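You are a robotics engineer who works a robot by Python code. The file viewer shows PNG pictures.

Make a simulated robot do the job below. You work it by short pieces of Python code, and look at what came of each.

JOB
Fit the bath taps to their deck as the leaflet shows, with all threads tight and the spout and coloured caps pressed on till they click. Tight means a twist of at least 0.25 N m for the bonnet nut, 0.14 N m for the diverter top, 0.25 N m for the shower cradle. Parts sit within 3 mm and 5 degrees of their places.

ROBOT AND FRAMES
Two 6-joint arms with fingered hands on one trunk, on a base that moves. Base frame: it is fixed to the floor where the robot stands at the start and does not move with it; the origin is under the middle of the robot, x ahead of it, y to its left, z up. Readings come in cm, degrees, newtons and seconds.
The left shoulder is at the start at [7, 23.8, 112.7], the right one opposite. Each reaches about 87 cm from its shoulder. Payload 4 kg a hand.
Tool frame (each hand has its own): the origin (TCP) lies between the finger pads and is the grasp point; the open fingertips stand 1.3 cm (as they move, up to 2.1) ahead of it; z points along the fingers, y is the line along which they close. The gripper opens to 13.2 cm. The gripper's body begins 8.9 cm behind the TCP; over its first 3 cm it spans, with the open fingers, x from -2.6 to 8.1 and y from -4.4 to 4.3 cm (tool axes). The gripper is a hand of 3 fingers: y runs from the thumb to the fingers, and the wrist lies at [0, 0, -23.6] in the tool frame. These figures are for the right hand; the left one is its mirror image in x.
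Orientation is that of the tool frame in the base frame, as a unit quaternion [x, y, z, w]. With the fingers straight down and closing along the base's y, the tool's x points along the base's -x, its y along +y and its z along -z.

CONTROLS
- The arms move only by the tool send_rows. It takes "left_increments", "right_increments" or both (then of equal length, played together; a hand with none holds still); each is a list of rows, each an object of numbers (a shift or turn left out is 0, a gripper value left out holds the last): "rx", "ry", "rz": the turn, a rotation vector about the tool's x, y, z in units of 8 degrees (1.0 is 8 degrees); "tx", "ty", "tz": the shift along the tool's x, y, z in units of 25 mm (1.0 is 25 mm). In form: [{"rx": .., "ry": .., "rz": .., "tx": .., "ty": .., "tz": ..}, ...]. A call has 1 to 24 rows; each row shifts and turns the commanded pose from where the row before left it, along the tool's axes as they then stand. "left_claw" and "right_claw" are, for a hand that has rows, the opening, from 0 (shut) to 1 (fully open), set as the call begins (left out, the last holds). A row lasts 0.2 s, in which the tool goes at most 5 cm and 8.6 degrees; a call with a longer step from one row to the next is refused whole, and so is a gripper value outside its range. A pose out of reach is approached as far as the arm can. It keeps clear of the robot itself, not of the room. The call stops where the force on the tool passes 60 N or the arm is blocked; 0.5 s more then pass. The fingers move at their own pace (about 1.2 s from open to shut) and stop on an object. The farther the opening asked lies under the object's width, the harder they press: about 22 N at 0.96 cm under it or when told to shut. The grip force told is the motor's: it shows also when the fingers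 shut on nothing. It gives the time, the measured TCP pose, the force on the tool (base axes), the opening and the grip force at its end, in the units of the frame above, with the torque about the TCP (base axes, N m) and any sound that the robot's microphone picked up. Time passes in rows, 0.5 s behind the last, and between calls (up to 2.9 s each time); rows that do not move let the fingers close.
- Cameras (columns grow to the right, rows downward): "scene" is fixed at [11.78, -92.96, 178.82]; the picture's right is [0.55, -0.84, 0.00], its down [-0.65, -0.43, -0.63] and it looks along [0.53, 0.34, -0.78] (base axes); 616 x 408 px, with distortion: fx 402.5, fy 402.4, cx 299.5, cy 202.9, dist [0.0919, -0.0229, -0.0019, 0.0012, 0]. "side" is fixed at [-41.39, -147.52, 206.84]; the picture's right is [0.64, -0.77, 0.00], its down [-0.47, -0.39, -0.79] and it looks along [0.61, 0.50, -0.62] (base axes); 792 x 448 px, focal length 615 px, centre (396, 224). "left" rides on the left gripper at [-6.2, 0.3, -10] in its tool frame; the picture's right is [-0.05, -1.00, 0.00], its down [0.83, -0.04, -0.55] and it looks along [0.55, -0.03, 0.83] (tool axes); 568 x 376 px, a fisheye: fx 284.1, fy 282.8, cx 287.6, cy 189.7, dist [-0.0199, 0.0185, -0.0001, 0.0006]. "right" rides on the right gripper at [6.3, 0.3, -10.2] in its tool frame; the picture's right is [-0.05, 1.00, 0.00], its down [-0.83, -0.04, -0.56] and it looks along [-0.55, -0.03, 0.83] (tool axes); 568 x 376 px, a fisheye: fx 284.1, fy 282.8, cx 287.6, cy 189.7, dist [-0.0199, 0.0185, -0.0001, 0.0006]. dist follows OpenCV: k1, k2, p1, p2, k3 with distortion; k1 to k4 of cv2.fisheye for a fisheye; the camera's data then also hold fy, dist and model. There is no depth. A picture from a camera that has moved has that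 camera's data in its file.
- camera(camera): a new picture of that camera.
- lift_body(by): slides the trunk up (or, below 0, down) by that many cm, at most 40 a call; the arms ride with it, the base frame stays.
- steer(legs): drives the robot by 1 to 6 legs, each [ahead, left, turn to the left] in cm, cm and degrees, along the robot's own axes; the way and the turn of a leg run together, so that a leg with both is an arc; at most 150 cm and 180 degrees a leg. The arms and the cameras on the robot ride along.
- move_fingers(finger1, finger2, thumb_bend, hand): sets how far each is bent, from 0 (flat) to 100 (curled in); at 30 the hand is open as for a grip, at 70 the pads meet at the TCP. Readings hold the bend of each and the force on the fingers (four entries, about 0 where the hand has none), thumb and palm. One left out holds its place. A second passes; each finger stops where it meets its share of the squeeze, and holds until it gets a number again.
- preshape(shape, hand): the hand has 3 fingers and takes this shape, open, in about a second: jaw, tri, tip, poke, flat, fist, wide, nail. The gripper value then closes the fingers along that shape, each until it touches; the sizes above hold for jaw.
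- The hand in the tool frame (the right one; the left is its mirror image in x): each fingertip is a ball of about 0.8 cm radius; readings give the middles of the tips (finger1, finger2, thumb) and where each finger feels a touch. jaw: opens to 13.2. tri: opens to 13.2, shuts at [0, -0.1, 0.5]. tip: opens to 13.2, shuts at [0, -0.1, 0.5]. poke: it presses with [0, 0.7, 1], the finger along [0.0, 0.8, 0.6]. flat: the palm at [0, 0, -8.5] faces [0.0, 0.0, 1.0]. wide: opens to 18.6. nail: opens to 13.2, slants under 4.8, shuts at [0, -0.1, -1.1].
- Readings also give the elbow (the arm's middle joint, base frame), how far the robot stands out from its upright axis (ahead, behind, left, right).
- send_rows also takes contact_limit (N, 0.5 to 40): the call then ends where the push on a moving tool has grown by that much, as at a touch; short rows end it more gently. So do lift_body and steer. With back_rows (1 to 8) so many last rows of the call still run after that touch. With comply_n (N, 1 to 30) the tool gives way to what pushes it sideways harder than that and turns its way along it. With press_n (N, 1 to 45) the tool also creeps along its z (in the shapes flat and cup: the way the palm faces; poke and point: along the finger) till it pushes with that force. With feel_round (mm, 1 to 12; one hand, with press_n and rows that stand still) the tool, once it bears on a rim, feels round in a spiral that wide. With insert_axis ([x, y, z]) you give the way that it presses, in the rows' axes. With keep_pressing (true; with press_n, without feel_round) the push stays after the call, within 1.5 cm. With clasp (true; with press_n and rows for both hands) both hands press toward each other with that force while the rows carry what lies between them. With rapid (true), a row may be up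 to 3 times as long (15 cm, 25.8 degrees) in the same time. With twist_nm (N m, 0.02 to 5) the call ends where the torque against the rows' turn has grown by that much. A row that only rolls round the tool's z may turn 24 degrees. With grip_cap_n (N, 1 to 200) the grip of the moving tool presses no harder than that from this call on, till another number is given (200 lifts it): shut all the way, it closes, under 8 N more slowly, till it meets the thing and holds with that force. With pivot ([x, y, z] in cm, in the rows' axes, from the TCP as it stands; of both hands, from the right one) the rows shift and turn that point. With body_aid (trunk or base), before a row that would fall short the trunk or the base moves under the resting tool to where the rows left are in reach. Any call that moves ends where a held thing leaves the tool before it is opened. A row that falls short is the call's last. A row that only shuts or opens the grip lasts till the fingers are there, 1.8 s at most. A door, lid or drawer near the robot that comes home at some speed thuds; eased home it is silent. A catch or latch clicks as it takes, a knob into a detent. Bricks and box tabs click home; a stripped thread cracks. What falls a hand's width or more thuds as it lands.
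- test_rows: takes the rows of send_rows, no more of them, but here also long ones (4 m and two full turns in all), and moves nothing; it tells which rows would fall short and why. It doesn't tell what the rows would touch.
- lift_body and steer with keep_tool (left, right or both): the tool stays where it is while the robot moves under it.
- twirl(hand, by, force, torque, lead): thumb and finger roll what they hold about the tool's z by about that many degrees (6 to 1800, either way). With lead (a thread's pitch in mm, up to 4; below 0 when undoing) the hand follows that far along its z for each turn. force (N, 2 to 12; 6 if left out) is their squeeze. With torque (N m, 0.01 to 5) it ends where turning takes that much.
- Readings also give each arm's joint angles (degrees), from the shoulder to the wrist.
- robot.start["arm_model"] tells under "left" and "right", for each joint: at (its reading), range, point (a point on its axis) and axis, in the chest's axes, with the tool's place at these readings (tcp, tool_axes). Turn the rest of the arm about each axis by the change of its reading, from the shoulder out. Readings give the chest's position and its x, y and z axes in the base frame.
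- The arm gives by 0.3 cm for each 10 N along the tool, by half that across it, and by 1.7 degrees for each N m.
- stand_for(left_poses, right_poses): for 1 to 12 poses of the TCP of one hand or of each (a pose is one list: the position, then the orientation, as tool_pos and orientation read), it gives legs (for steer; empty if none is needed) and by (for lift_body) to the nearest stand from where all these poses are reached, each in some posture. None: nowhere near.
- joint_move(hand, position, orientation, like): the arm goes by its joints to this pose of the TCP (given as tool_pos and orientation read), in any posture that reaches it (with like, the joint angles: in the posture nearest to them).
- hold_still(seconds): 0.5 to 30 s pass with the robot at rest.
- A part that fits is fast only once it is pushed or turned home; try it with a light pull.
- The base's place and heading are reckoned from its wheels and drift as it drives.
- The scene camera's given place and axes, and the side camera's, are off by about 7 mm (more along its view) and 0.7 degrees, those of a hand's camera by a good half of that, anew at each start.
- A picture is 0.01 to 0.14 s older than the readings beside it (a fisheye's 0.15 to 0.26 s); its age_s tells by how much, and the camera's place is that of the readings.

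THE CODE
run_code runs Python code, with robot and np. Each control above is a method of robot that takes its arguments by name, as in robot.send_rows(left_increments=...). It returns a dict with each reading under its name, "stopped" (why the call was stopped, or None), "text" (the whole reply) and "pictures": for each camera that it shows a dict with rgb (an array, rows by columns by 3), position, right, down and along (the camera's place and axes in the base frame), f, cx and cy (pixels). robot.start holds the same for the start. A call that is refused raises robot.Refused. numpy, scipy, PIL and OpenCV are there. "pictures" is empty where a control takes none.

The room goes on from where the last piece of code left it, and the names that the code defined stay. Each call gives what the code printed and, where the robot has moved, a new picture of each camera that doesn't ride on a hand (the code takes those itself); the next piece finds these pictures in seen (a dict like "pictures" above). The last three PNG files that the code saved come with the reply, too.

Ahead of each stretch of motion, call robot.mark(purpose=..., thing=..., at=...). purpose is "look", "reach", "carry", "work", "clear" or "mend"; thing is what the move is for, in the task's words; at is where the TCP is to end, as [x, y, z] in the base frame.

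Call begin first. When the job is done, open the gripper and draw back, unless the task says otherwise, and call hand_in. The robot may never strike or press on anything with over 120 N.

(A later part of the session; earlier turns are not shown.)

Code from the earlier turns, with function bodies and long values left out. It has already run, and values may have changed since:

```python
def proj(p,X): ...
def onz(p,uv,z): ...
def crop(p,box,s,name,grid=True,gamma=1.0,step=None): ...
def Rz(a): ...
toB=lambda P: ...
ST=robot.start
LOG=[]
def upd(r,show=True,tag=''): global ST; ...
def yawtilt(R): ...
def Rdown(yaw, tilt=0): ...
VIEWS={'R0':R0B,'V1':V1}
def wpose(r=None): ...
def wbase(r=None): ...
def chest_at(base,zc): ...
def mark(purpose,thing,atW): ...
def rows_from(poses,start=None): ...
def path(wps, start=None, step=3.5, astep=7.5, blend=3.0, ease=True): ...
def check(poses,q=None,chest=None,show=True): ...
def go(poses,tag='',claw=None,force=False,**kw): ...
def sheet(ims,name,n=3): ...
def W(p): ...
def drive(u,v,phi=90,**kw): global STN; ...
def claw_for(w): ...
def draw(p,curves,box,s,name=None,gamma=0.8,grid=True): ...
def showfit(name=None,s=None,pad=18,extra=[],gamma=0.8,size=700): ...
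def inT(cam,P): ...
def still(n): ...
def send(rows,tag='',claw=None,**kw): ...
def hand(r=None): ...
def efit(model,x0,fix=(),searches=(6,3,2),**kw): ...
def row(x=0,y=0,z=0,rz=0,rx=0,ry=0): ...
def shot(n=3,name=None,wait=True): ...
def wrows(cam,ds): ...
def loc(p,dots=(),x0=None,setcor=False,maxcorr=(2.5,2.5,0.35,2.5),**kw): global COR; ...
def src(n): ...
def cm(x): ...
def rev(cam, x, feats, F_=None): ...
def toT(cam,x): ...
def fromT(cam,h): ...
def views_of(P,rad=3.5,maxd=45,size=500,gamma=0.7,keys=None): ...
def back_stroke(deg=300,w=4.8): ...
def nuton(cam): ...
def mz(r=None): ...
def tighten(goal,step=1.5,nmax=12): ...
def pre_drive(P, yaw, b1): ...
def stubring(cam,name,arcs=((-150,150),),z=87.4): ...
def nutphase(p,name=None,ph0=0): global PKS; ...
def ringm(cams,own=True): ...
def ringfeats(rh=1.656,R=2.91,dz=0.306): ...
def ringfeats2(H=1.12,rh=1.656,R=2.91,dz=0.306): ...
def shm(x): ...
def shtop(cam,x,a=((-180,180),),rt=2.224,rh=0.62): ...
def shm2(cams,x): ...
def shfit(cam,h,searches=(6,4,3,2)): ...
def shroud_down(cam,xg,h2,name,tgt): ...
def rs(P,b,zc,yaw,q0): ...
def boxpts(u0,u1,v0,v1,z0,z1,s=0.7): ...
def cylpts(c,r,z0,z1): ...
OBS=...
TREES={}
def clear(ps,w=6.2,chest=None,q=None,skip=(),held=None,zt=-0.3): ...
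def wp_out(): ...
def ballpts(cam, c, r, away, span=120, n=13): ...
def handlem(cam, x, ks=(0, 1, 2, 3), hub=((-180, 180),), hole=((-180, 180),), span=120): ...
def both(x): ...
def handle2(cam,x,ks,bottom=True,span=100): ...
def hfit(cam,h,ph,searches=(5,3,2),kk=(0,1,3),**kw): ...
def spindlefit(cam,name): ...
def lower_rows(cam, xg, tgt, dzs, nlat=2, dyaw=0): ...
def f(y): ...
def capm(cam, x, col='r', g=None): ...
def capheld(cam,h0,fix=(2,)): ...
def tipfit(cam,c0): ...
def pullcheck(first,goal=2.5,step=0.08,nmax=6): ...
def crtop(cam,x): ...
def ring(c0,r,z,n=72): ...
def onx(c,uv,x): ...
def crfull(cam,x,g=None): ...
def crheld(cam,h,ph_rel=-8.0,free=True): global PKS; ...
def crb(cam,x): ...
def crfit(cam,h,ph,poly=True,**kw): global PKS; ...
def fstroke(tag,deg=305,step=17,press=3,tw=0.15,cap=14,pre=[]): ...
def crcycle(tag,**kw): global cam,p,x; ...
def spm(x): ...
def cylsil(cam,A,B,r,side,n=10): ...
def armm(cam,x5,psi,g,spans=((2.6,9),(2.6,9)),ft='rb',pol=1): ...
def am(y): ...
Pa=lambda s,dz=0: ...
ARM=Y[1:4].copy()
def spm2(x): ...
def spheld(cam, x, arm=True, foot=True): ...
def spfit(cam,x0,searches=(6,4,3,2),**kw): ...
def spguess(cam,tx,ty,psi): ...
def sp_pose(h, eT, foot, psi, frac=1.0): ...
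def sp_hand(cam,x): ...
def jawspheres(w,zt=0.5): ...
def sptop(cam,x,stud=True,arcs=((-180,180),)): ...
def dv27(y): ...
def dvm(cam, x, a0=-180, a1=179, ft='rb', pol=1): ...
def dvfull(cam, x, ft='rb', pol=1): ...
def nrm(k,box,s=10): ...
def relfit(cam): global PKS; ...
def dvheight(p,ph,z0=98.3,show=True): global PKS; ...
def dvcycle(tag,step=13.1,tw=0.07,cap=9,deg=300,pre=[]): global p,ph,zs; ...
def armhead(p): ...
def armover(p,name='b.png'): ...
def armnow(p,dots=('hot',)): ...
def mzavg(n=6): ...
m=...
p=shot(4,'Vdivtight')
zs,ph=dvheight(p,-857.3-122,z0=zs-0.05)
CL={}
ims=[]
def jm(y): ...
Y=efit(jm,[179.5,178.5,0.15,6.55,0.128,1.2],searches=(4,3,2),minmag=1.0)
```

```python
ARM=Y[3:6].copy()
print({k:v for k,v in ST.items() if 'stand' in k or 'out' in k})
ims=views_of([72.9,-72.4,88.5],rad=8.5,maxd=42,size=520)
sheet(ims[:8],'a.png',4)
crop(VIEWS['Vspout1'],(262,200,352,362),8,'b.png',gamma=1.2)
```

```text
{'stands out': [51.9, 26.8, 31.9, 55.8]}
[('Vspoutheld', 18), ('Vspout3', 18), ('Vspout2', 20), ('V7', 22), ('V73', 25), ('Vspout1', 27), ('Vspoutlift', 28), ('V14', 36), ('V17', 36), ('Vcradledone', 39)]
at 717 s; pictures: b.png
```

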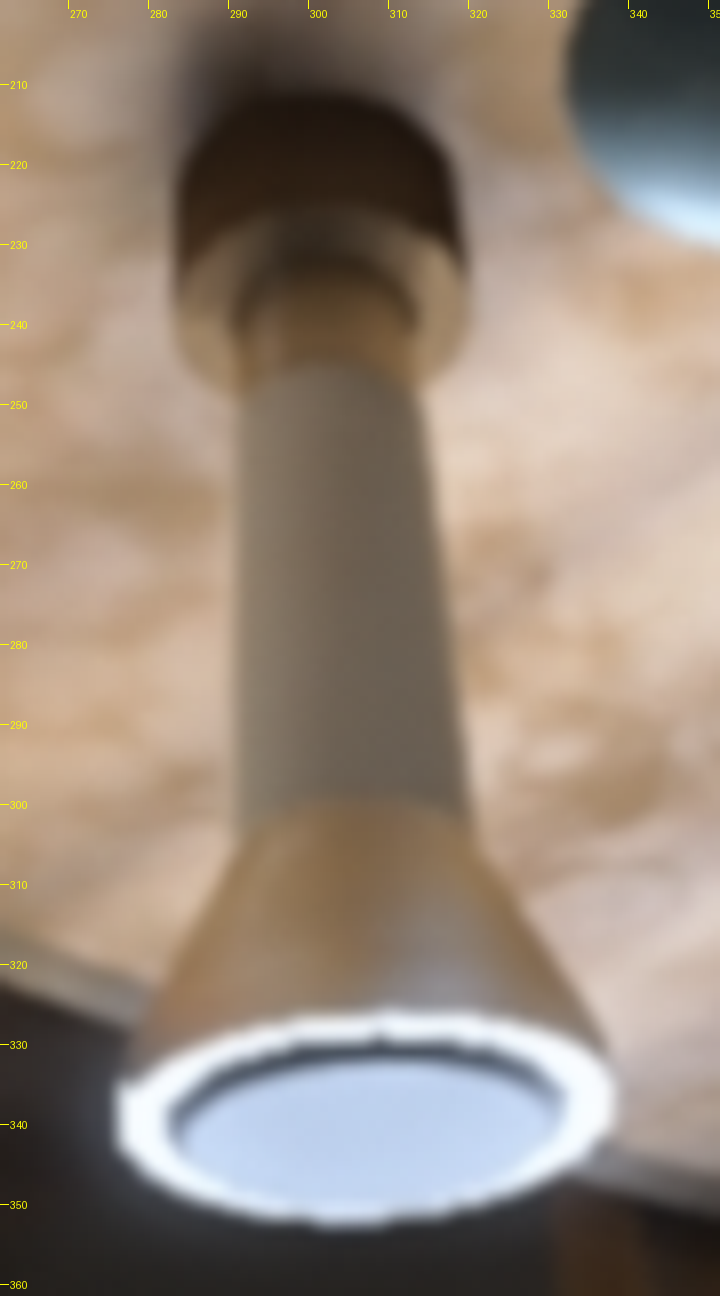

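```python
c1=W(VIEWS['Vspout1'])
def hsm(y):
    # y: u,v, cup r, cup h, nose r, z grip start, grip r, z cone start, head r, head z, face r, face dz
    x=[y[0],y[1],81.25,0,0]
    return rev(c1,x,[('a',0,y[2],-70,70),('s',0.3,y[2],y[3]-0.2,y[2],1),('s',0.3,y[2],y[3]-0.2,y[2],-1),('a',y[3],y[2],-70,70),('a',y[3],y[4],-60,60),('a',y[5],y[6],-50,50),
      ('s',y[5]+0.5,y[6],y[7]-0.3,y[6],1),('s',y[5]+0.5,y[6],y[7]-0.3,y[6],-1),('a',y[7],y[6],-50,50),('s',y[7]+0.3,y[6]+0.3*(y[8]-y[6])/(y[9]-y[7]),y[9]-0.4,y[8]-0.4*(y[8]-y[6])/(y[9]-y[7]),1),('s',y[7]+0.3,y[6]+0.3*(y[8]-y[6])/(y[9]-y[7]),y[9]-0.4,y[8]-0.4*(y[8]-y[6])/(y[9]-y[7]),-1),('a',y[9],y[8],-180,180),('a',y[9]+y[11],y[10],-70,70)])
ctr=onz(c1,np.array([301.5,238.]),83.6); print(ctr)
HS=efit(hsm,[ctr[0],ctr[1],1.8,2.35,1.15,4.0,1.2,11.2,2.55,14.0,2.05,0.25],searches=(7,5,3,2),minmag=0.8); showfit('a.png',size=900)
```

```text
[ 72.62 -72.8   83.6 ]
fit [72.744, -72.885, 1.981, 2.366, 1.97, 3.105, 1.249, 10.943, 2.458, 14.215, 1.983, 0.025] n 247 / 268 med|r| 0.20
at 717 s; pictures: a.png
```

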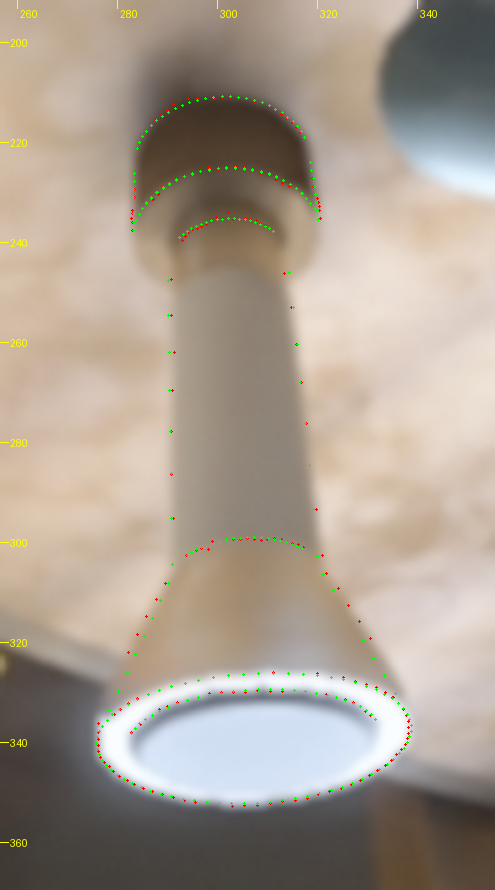

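```python
HP=np.array([72.8,-72.7])
for b in ([22.5,-91,88],[22.3,-91,85],[22.3,-93,85],[22.0,-93,83]):
    for zc in (148.3,149.3):
        print(b,zc,'pick',[rs([HP[0],HP[1],z],b,zc,90,[-30,50,0,105,50,-65,100]) for z in (92,96,98)])
    print('    cradle',[rs([61.85,-44.33,z],b,148.3,90,[0,25,0,90,25,-90,90]) for z in (98,102)])
print([ (round(l['time']),np.round(wbase(l),1).tolist(),l.get('stands out')) for l in LOG if 'time' in l and wbase(l)[1]<-88][::12])
print(robot.start['stands out'])
```

```text
[22.5, -91, 88] 148.3 pick [(0.0, [-54, 72, 104, 56, -42, 108]), (6.5, [-65, 91, 111, 65, -30, 119]), (8.0, [-49, 72, 113, 64, -55, 106])]
[22.5, -91, 88] 149.3 pick [(0.0, [-51, 66, 102, 55, -46, 104]), (7.3, [-55, 78, 110, 65, -40, 108]), (6.1, [-49, 71, 111, 62, -53, 107])]
    cradle [(0.0, [13, 22, 85, 21, -98, 86]), (0.0, [14, 24, 90, 24, -104, 88])]
[22.3, -91, 85] 148.3 pick [(0.0, [-45, 65, 103, 54, -52, 100]), (7.2, [-59, 86, 111, 64, -38, 114]), (5.2, [-45, 71, 112, 62, -57, 105])]
[22.3, -91, 85] 149.3 pick [(0.0, [-43, 61, 101, 53, -54, 97]), (0.2, [-62, 90, 108, 60, -33, 120]), (5.2, [-53, 79, 112, 65, -46, 108])]
    cradle [(0.0, [16, 17, 82, 17, -98, 83]), (0.0, [17, 19, 87, 18, -105, 84])]
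[22.3, -93, 85] 148.3 pick [(0.0, [-39, 60, 102, 53, -57, 97]), (0.0, [-58, 90, 109, 63, -36, 118]), (3.9, [-46, 76, 112, 64, -52, 106])]
[22.3, -93, 85] 149.3 pick [(0.0, [-37, 57, 100, 52, -59, 95]), (0.0, [-48, 75, 107, 59, -49, 107]), (3.0, [-57, 89, 110, 65, -39, 115])]
    cradle [(0.0, [20, 16, 76, 15, -97, 81]), (0.0, [21, 17, 82, 16, -104, 83])]
[22.0, -93, 83] 148.3 pick [(0.0, [-34, 56, 101, 51, -62, 93]), (0.0, [-44, 73, 108, 59, -54, 104]), (1.2, [-52, 87, 111, 65, -44, 112])]
[22.0, -93, 83] 149.3 pick [(0.0, [-33, 54, 99, 50, -63, 91]), (0.0, [-40, 68, 106, 57, -57, 101]), (0.0, [-49, 82, 109, 63, -47, 109])]
    cradle [(0.0, [23, 13, 74, 12, -97, 79]), (0.0, [23, 14, 80, 13, -104, 81])]
[(30, [24.5, -92.7, 89.8], [51.9, 27.1, 32.0, 68.2]), (51, [24.5, -92.7, 89.8], [52.0, 27.1, 32.0, 62.1]), (70, [24.5, -92.7, 89.8], [58.7, 27.1, 32.1, 45.2]), (91, [24.5, -92.7, 89.8], [52.0, 27.1, 32.0, 47.6]), (403, [22.9, -89.3, 87.9], [51.8, 26.6, 32.0, 56.2]), (425, [22.9, -89.3, 87.9], [67.0, 26.6, 32.0, 44.3]), (441, [22.9, -89.3, 87.9], [51.9, 26.6, 32.0, 45.1]), (461, [22.9, -89.3, 87.9], [51.9, 26.6, 31.9, 73.3])]
[52.0, 23.5, 32.0, 62.3]
at 717 s; pictures: none, as the robot has not moved
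```

```python
P0=wpose()[0]
mark('clear','diverter top',P0+[0,0,4])
r=send([row(rz=-1.0)]+still(2),'release',claw=claw_for(8.0)); hand()
r=upd(robot.lift_body(by=3.9),tag='trunk')
p=shot(4,'Vdivdone'); crop(p,(0,0,568,376),2,'b.png',gamma=0.9)
cam=loc(p,('hot',),setcor=True)
a=efit(lambda y:[(a,cam['rgb'],b,0) for a,_,b,_ in armm(cam,[61.85,-21.13,85.95,0,0],y[0],ARM,spans=((3,7.5),(3,7)))],[178.5],searches=(4,3,2),minmag=1.0)
OBS['spout']=np.r_[OBS['spout'],cylpts([61.85,-21.15],1.3,96.5,98.6)]; TREES.pop('spout',None)
b1=[22.2,-92.5,84.5]; b0=wbase(); P0,R0=wpose()
dR=Rz(b1[2]-b0[2]); P1=dR@(P0-[b0[0],b0[1],0])+[b1[0],b1[1],0]; R1=dR@R0; print(P1,yawtilt(R1))
ps=path([[63.2,-71.5,94.5],([66.3,-72.7,92],180)],start=(P1,R1),step=2.5)
ps+=path([([72.8,-72.7,92],180)],start=ps[-1],step=2)
Q=clear(ps,w=8,chest=chest_at(b1,149.2))
```

```text
release t718.5 P [ 61.64 -21.16  97.71] yaw -145.5 tilt 0.7 F [ 0.14 -0.28  0.2 ] M [-0.01  0.04 -0.01] w 7.38 gf 0.0 q [-24, 48, 0, 122, 44, -88, -12] base [ 24.4  -51.79  89.6 ] zc 145.3 STOP: None
    left_mean force : [0.04, -0.12, -0.09]
    right_mean force : [-0.1, -0.41, 0.2]
    right joints allow a turn about the tool's z of : [180.0, -160.0]
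    stops so far : 1
   tips [[1.17, 4.35, 0.56], [-1.08, 4.44, 0.6], [0.01, -4.62, 0.33]] bend [48.0, 48.0, 48.0] ff [0.0, 0.0, 0.0, 0.1, 0.1, 0.0]
trunk t719.6 P [ 61.74 -21.29 101.62] yaw -145.5 tilt 0.7 F [ 0.31 -0.06  0.7 ] M [-0.02  0.01  0.  ] w 7.84 gf 0.1 q [-24, 48, 0, 122, 44, -88, -12] base [ 24.4  -51.79  89.6 ] zc 149.1 STOP: None
    stops so far : 1
fit [0.169, 0.191, -0.013, 0.017, 0.0, 0.0] n 200 / 200 med|r| 0.10
   TCP true [ 61.94 -21.15 101.67] corr [ 0.17  0.19 -0.01  0.02]
fit [178.343] n 25 / 28 med|r| 0.20
[ 62.08 -65.49 101.65] (np.float64(-150.5204272249389), np.float64(0.6967035465604556))
check n 12 err 0.00 qmin [-38.  46. 100.  38. -86. -10.] qmax [-26.  57. 121.  52. -58.   9.] qend [-38.  57. 100.  52. -58.   5.] elbow zmin 129
{'handset': (1.5, 10, [-1.0, 5.0, -0.0])}
at 720 s; pictures: scene, side, b.png
```

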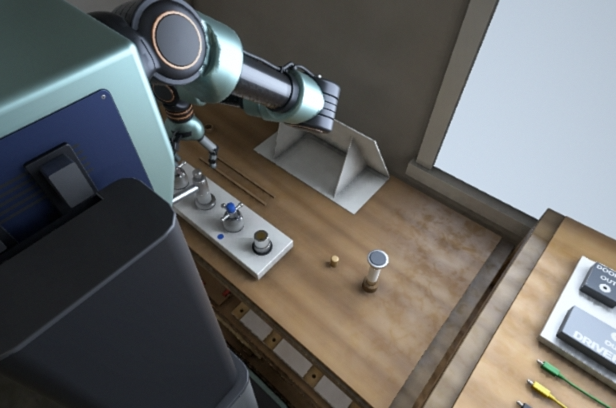

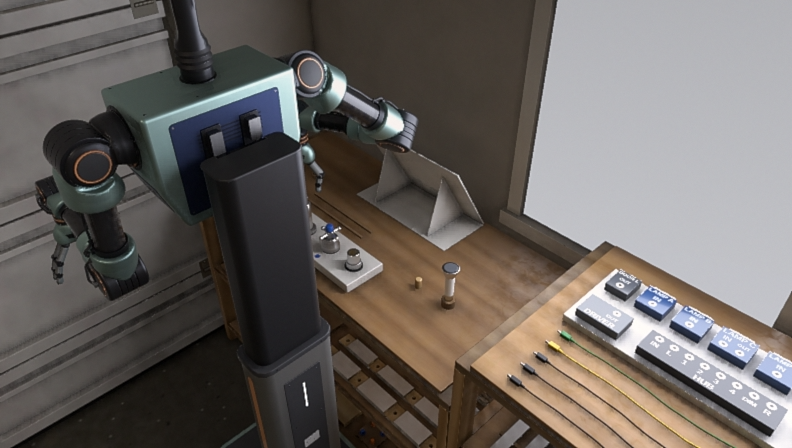

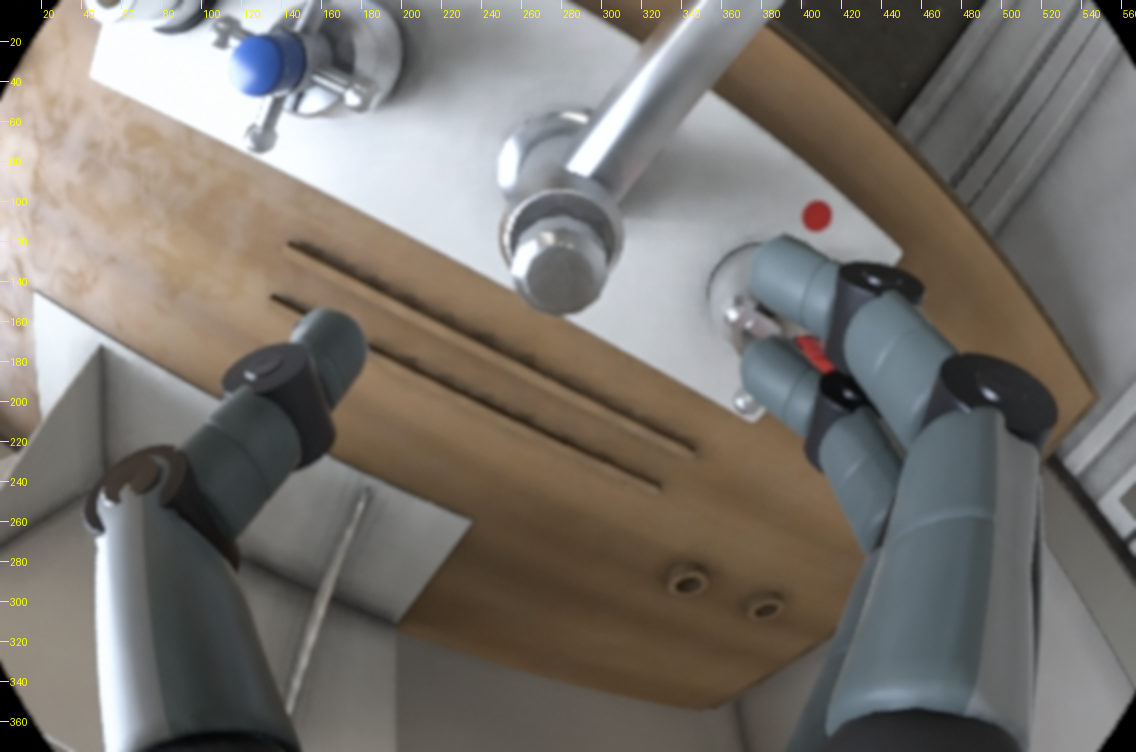

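```python
mark('reach','handset',[72.8,-72.7,92])
r=drive(*b1)
assert r['stopped'] is None
ps=path([[63.2,-71.5,94.5],([66.0,-72.7,92],180)],step=2.5)
Q=clear(ps,w=8)
r=go(ps,'to handset'); hand()
p=shot(4,'Vhs1'); cam=W(p); crop(p,(0,0,568,376),2,'b.png',gamma=0.9); print(cam['Pt'])
```

```text
drive t723.2 P [ 62.31 -65.4  101.61] yaw -150.7 tilt 0.6 F [-0.3  -0.04 -0.5 ] M [ 0.01 -0.01  0.01] w 7.84 gf 0.0 q [-24, 48, 0, 122, 44, -88, -12] base [ 22.5  -92.57  84.72] zc 149.2 STOP: None
    stops so far : 1
check n 7 err 0.00 qmin [-37.  45. 110.  37. -87. -10.] qmax [-26.  47. 121.  42. -68.  10.] qend [-37.  46. 110.  39. -68.  10.] elbow zmin 128
{}
to handset t725.2 P [ 66.04 -72.64  92.02] yaw -179.9 tilt 0.2 F [-0.31 -0.75 -0.1 ] M [ 0.01 -0.01 -0.01] w 7.84 gf 0.2 q [-38, 48, 0, 110, 39, -67, 11] base [ 22.5  -92.57  84.72] zc 149.1 STOP: None
    right joints allow a turn about the tool's z of : [160.0, -180.0]
    stops so far : 1
   tips [[1.2, 4.78, 0.5], [-1.22, 4.84, 0.63], [-0.03, -4.93, 0.42]] bend [46.0, 46.0, 47.0] ff [0.0, 0.0, 0.0, 0.0, 0.0, 0.0]
[ 66.13 -72.7   92.02]
at 726 s; pictures: scene, side, b.png
```

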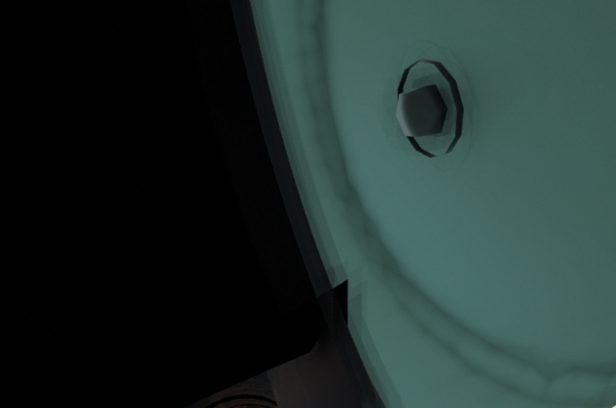

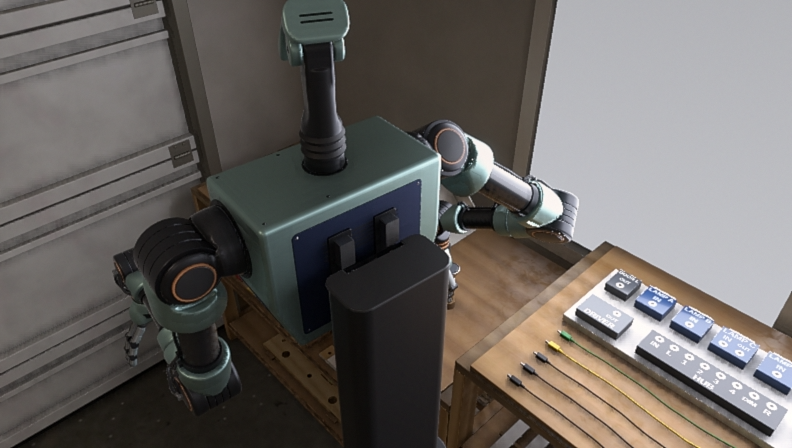

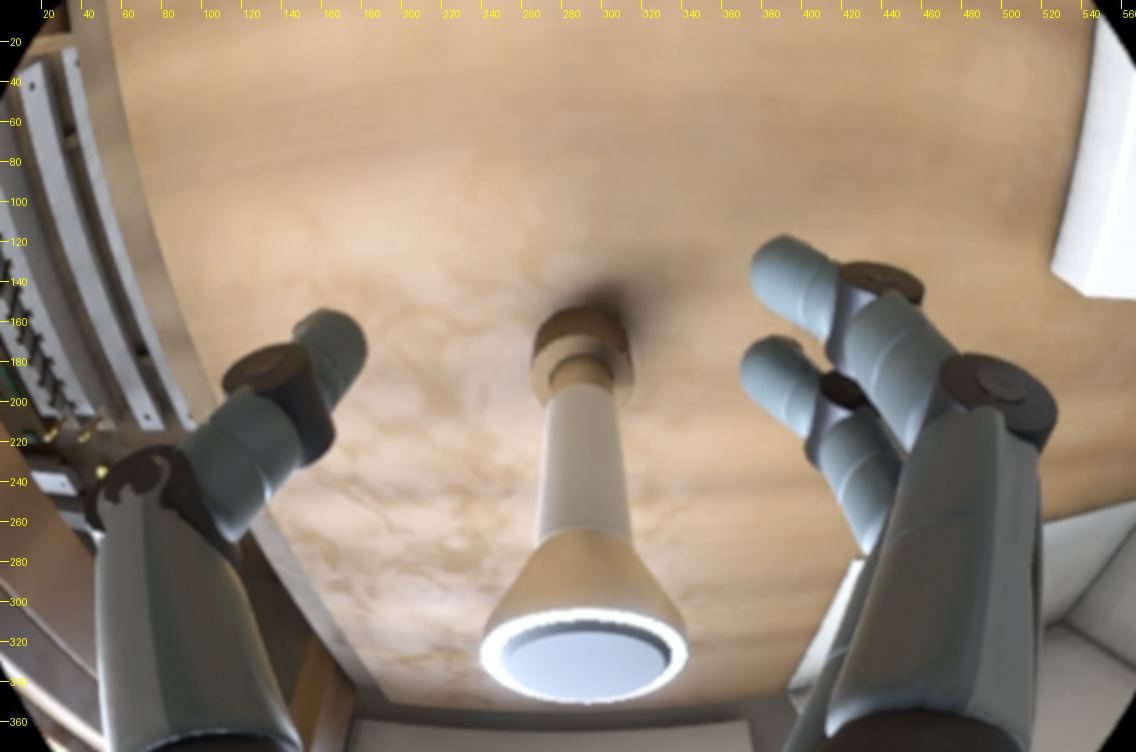

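```python
crop(p,(230,140,355,362),6,'b.png',gamma=1.3)
def hsbody(cam,x,g,lower=True,headarc=(-180,180),grip=(4.6,9.8)):
    # x: foot centre and tilts; g: z of grip start, grip r, z of cone start, head r, head z
    o=[('s',grip[0],g[1],grip[1],g[1],1),('s',grip[0],g[1],grip[1],g[1],-1),('a',g[0],g[1],-55,55,'rb',1),('a',g[2],g[1],-45,45,'rb',-1),('a',g[4],g[3],*headarc,'b',-1)]
    return rev(cam,x,o)
def hs2(y):
    x=[y[0],y[1],81.25,y[2],y[3]]
    return hsbody(cam,x,y[4:9])+rev(cam,[y[0],y[1],81.25,0,0],[('a',0,y[9],-70,70),('a',y[10],y[9],-70,70),('s',0.3,y[9],2.0,y[9],1),('s',0.3,y[9],2.0,y[9],-1)])
ctr=onz(cam,np.array([290,188.]),83.6); print(ctr)
H=efit(hs2,[ctr[0],ctr[1],0,0,4.2,1.25,10.95,2.46,14.2,1.98,2.37],fix=[2,3],searches=(8,5,3,2),minmag=0.8); showfit('a.png',size=900); print(inT(cam,[H[0],H[1],91.5]))
```

```text
[ 72.42 -72.33  83.6 ]
fit [72.549, -72.3, 0.0, 0.0, 4.451, 1.219, 10.937, 2.42, 14.178, 2.008, 2.41] n 197 / 200 med|r| 0.27
[-6.42  0.39  0.51]
at 726 s; pictures: b.png, a.png
```

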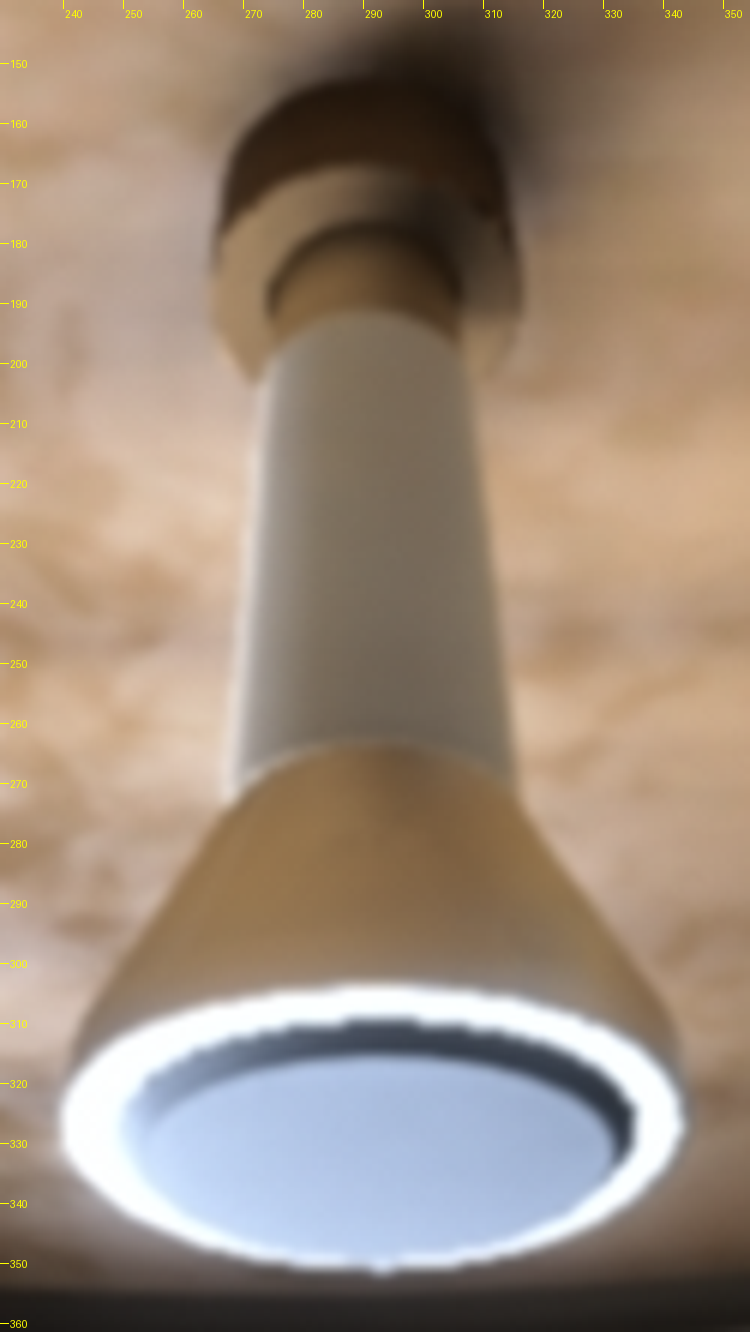

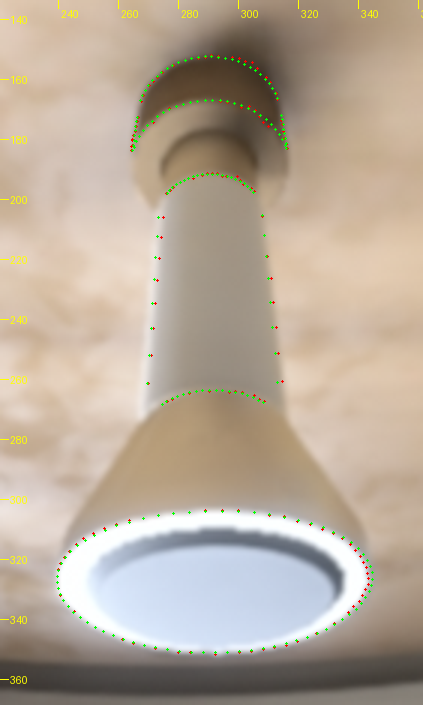

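```python
HG=H[4:9].copy()
tgt=np.array([H[0],H[1],91.85])-Rdown(180)@[0.0,0.14,0]
ps=path([tgt+[-3.5,0,0],(tgt,180)],start=(cam['Pt'],cam['Rt']),step=1.6,blend=1.0); check(ps)
r=send(rows_from(ps,(cam['Pt'],cam['Rt'])),'in',claw=claw_for(5.2),contact_limit=3); hand()
p=shot(4,'Vhs2'); cam=W(p); crop(p,(0,0,568,376),2,'b.png',gamma=0.9)
x=efit(lambda x:hsbody(cam,x,HG),[H[0],H[1],81.25,0,0],fix=[2],searches=(6,3,2),minmag=0.8); showfit('a.png',size=800); h=toT(cam,x); print(h,h[0]+h[1]*10.1)
```

```text
check n 6 err 0.00 qmin [-37.  48. 101.  41. -66.   5.] qmax [-37.  57. 109.  51. -59.  10.] qend [-37.  57. 101.  51. -59.   5.] elbow zmin 130
in t729.2 P [ 72.49 -72.27  91.84] yaw -179.9 tilt 0.2 F [-0.1  -0.01  0.  ] M [-0.01 -0.02  0.01] w 5.19 gf 0.1 q [-38, 57, 0, 101, 50, -59, 6] base [ 22.5  -92.57  84.72] zc 149.1 STOP: None
    right joints allow a turn about the tool's z of : [160.0, -170.0]
    stops so far : 1
   tips [[1.23, 3.4, 0.48], [-1.21, 3.4, 0.48], [-0.01, -3.39, 0.43]] bend [54.0, 54.0, 54.0] ff [0.0, 0.0, 0.0, 0.1, 0.1, 0.0]
fit [72.424, -72.388, 81.25, 0.212, 0.539] n 102 / 128 med|r| 0.57
(array([ 0.1 , -0.03, 10.56]), array([-0.01, -0.01, -1.  ])) [ 0.03 -0.09  0.46]
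at 730 s; pictures: scene, side, b.png, a.png
```

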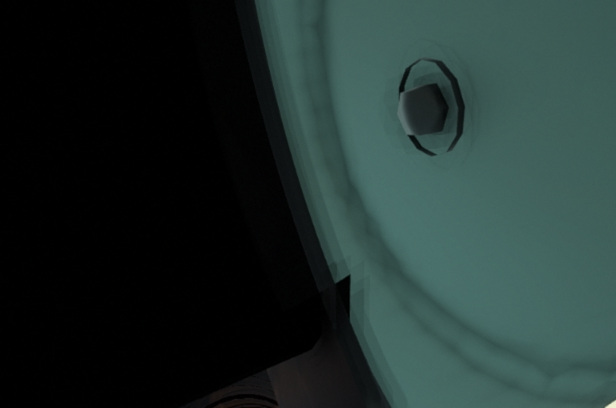

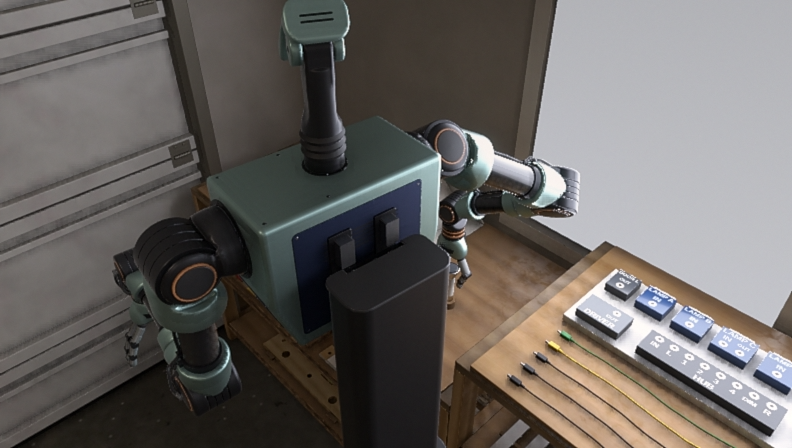

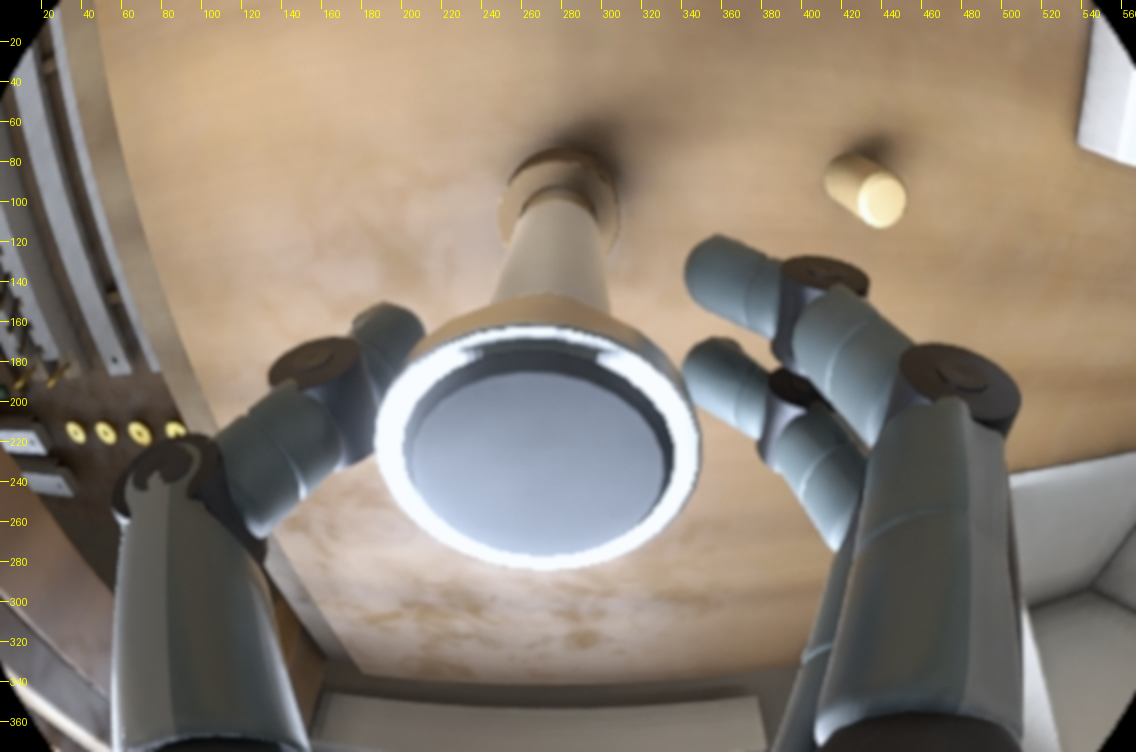

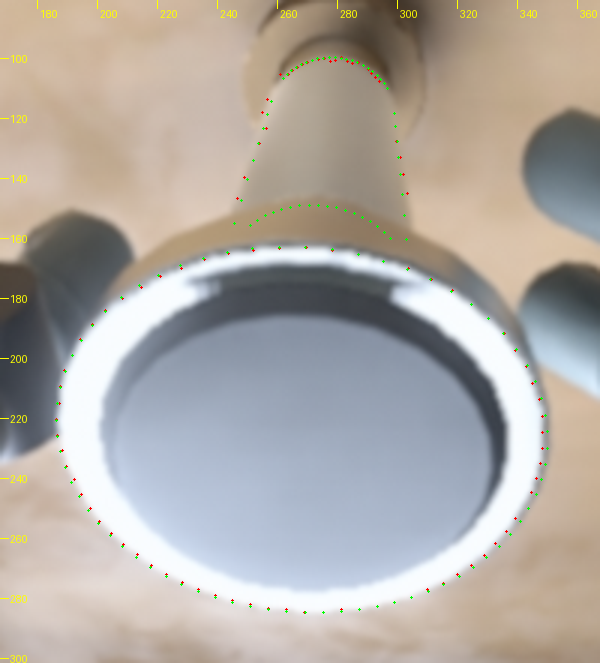

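```python
P,R=wpose(); print(P)
mark('reach','handset',P+R@np.array([0,-0.2,0]))
r=send([row(y=-0.2)]+still(7),'pinch',claw=0,grip_cap_n=7); hand()
p=shot(3,'Vhs3',wait=False); cam=W(p)
x=efit(lambda x:hsbody(cam,x,HG),x,fix=[2]); h=toT(cam,x); print(h)
showfit(cam,'hs3.png') if False else None
from PIL import Image
Image.fromarray(np.clip(p['rgb'],0,255).astype(np.uint8)).resize((1136,752),Image.LANCZOS).save('hs3.png')
```

```text
[ 72.48 -72.28  91.83]
pinch t731.8 P [ 72.47 -72.58  91.82] yaw -179.9 tilt 0.2 F [0.57 1.08 0.  ] M [0.   0.   0.03] w 1.84 gf 4.9 q [-38, 57, 0, 102, 50, -59, 6] base [ 22.5  -92.57  84.72] zc 149.1 STOP: None
    left_mean force : [0.16, 0.32, 0.04]
    right_mean force : [-0.21, -0.16, -0.03]
    right_touch : [[0.82, 1.24, 0.6], [-0.78, 1.28, 0.52], [-0.12, -1.18, 0.35]]
    right joints allow a turn about the tool's z of : [160.0, -170.0]
    stops so far : 1
   tips [[1.24, 1.7, 0.64], [-1.21, 1.82, 0.5], [-0.04, -1.76, 0.37]] bend [64.0, 64.0, 64.0] ff [3.2, 2.1, 0.0, 0.0, 5.3, 0.0]
fit [72.455, -72.559, 81.25, -0.318, 0.7] n 101 / 128 med|r| 0.64
(array([ 0.11,  0.08, 10.51]), array([-0.01,  0.  , -1.  ]))
at 732 s; pictures: scene, side, hs3.png
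```

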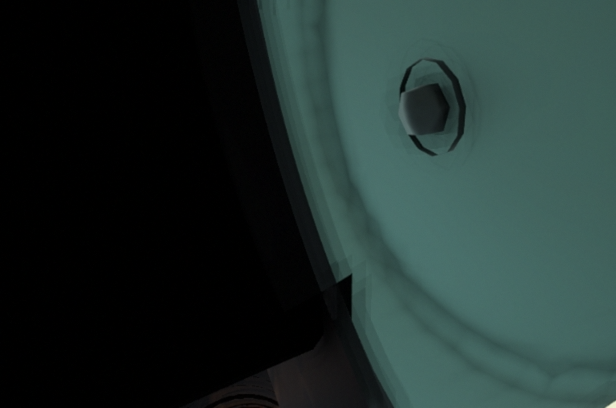

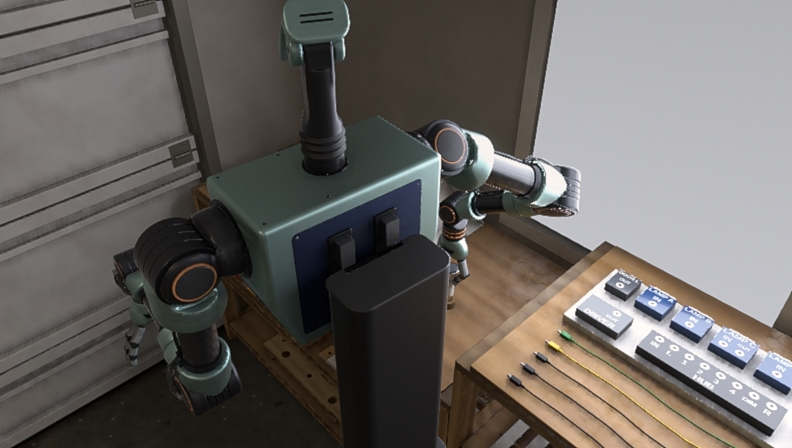

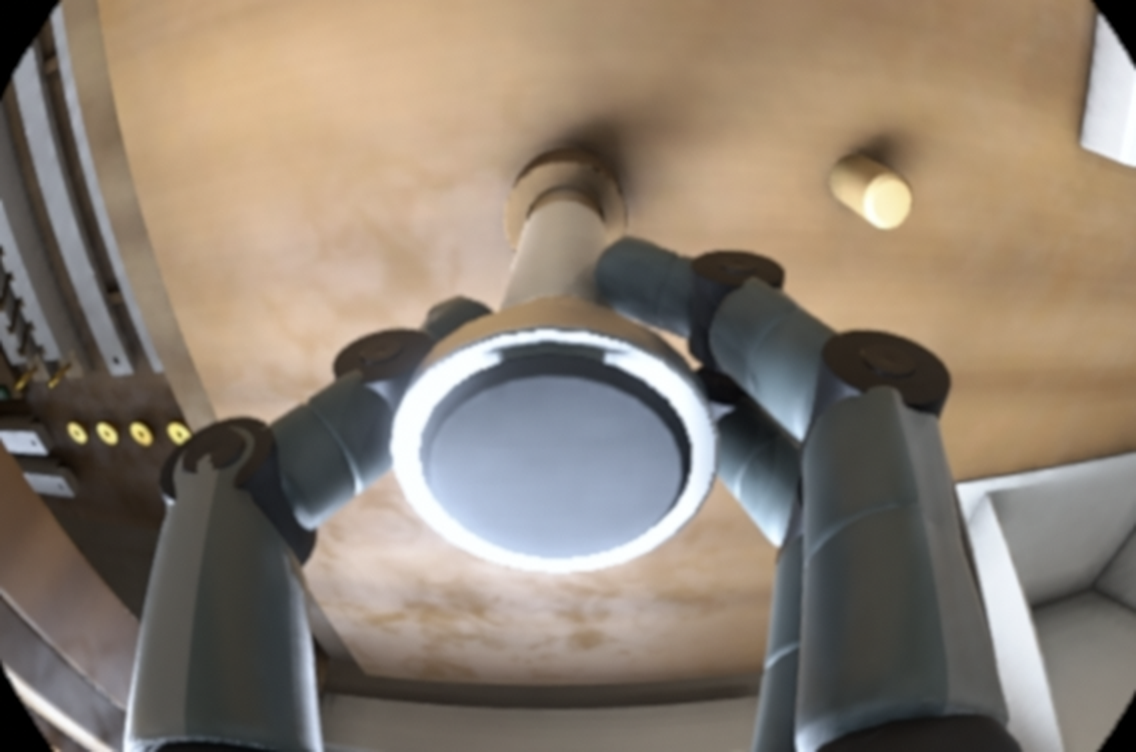

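```python
P,R=wpose()
mark('carry','handset',[61.85,-44.33,101.4])
r=send(still(3)+wrows(cam,[[0,0,0.4],[0,0,0.8],[0,0,1.2],[0,0,1.2]]),'lift',claw=0,grip_cap_n=16); hand()
p=shot(3,'Vhs4',wait=False); cam=W(p)
x0=fromT(cam,h)
x=efit(lambda x:hsbody(cam,x,HG),x0); h=toT(cam,x); print(h)
Image.fromarray(np.clip(p['rgb'],0,255).astype(np.uint8)).resize((1136,752),Image.LANCZOS).save('hs4.png')
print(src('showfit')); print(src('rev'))
```

```text
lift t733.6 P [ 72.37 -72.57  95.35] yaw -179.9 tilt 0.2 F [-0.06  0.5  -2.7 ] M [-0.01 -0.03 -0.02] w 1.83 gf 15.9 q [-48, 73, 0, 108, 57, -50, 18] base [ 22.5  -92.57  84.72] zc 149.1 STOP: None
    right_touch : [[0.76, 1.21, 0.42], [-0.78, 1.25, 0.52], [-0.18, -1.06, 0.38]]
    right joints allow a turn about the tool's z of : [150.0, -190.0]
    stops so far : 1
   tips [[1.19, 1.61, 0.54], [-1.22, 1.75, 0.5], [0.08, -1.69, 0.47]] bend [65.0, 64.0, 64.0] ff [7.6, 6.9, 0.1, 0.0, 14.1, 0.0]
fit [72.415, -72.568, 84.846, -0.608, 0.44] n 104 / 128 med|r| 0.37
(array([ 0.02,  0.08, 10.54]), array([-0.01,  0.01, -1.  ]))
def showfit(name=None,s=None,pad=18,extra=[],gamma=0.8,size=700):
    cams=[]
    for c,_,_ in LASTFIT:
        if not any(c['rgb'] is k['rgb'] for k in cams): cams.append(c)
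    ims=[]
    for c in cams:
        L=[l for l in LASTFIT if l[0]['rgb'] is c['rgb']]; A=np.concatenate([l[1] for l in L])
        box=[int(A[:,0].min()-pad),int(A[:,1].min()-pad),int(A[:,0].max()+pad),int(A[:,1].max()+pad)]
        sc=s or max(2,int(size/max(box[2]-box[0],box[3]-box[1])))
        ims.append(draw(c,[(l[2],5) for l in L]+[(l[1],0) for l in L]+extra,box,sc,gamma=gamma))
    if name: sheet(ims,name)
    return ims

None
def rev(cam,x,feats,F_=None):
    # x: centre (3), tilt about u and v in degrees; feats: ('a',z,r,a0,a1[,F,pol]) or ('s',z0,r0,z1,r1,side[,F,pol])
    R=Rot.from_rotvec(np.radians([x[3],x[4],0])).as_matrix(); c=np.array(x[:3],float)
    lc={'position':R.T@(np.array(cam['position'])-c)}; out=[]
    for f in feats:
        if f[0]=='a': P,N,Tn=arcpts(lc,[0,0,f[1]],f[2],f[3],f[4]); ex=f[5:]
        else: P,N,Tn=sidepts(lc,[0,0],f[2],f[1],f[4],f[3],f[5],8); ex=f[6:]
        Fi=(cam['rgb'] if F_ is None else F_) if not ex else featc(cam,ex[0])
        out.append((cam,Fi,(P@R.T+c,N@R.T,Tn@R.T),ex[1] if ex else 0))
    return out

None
at 734 s; pictures: scene, side, hs4.png
```

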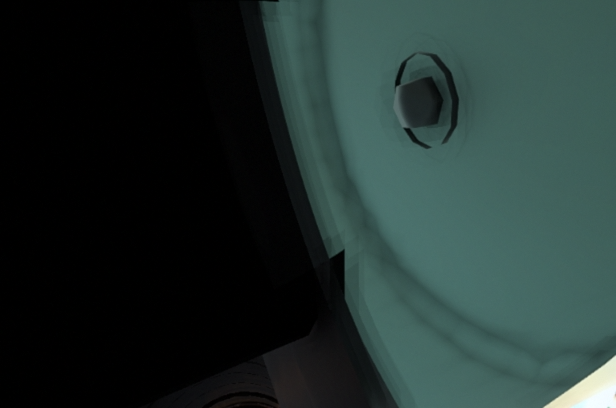

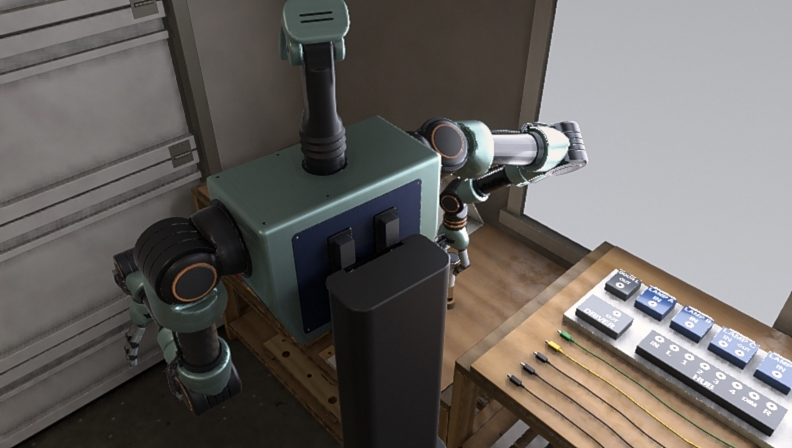

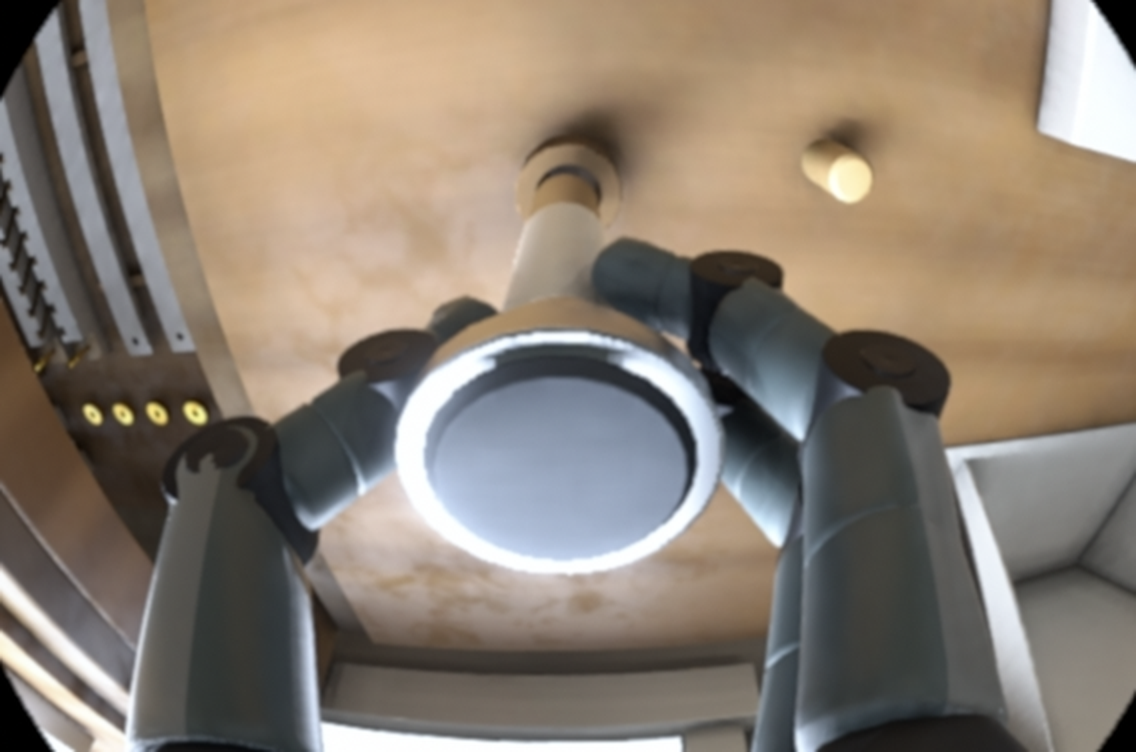

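```python
def circ(c,r,n=36): 
    a=np.linspace(0,2*np.pi,n,endpoint=False); return np.c_[c[0]+r*np.cos(a),c[1]+r*np.sin(a),np.full(n,c[2])]
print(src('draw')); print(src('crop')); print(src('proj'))
ft=proj(cam,circ(x[:3],1.0)); cp=proj(cam,circ([72.43,-72.5,83.65],2.0))
im1=draw(cam,[],[245,55,325,135],9,gamma=0.8); im2=draw(cam,[(ft,0),(cp,5)],[245,55,325,135],9,gamma=0.8)
sheet([im1,im2],'foot.png')
print({k:(np.round(v.min(0),1).tolist(),np.round(v.max(0),1).tolist()) for k,v in OBS.items()})
```

```text
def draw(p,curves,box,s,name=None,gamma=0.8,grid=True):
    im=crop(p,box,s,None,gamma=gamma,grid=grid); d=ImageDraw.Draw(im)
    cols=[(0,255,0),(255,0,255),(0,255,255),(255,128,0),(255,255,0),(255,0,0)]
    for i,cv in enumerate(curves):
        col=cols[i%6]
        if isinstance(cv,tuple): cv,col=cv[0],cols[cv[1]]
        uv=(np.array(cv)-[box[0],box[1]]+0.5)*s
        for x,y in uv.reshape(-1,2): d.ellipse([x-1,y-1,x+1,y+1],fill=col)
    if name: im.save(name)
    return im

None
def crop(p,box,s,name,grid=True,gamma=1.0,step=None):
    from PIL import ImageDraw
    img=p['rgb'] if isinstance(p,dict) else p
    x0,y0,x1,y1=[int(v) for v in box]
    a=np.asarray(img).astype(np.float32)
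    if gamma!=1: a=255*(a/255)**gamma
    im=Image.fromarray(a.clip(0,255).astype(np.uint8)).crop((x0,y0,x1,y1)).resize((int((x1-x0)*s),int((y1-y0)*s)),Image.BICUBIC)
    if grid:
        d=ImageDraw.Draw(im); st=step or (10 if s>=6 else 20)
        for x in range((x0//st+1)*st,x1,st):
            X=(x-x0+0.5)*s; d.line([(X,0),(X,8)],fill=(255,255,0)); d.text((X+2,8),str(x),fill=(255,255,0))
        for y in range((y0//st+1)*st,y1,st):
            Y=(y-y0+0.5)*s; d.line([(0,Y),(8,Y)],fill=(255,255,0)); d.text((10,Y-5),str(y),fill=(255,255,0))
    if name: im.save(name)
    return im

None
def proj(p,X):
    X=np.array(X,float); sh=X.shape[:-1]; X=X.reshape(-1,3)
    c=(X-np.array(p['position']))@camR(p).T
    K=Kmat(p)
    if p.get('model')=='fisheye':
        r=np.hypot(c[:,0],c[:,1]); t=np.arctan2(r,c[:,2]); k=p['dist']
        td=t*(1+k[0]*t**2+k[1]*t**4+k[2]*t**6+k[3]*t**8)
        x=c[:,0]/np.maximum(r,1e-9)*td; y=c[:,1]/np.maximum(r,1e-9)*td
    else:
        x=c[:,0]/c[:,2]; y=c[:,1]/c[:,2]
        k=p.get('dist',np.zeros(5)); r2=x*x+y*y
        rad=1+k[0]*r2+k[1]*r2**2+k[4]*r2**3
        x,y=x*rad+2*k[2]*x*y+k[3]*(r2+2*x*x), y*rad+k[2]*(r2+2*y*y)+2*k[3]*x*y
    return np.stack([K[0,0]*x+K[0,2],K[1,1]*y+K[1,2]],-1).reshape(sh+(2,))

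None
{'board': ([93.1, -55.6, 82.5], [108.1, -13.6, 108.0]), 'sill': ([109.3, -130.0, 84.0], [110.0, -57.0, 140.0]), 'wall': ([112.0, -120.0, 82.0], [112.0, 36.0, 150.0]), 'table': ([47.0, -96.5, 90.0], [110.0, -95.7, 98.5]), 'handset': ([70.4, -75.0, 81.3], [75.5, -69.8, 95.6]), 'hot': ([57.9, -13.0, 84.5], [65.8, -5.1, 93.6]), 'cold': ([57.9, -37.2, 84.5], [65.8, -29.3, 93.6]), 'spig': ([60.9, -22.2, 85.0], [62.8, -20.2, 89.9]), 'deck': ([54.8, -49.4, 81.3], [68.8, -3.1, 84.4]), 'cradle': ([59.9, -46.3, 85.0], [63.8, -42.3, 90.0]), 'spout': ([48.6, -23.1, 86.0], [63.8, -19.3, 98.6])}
at 734 s; pictures: foot.png
```

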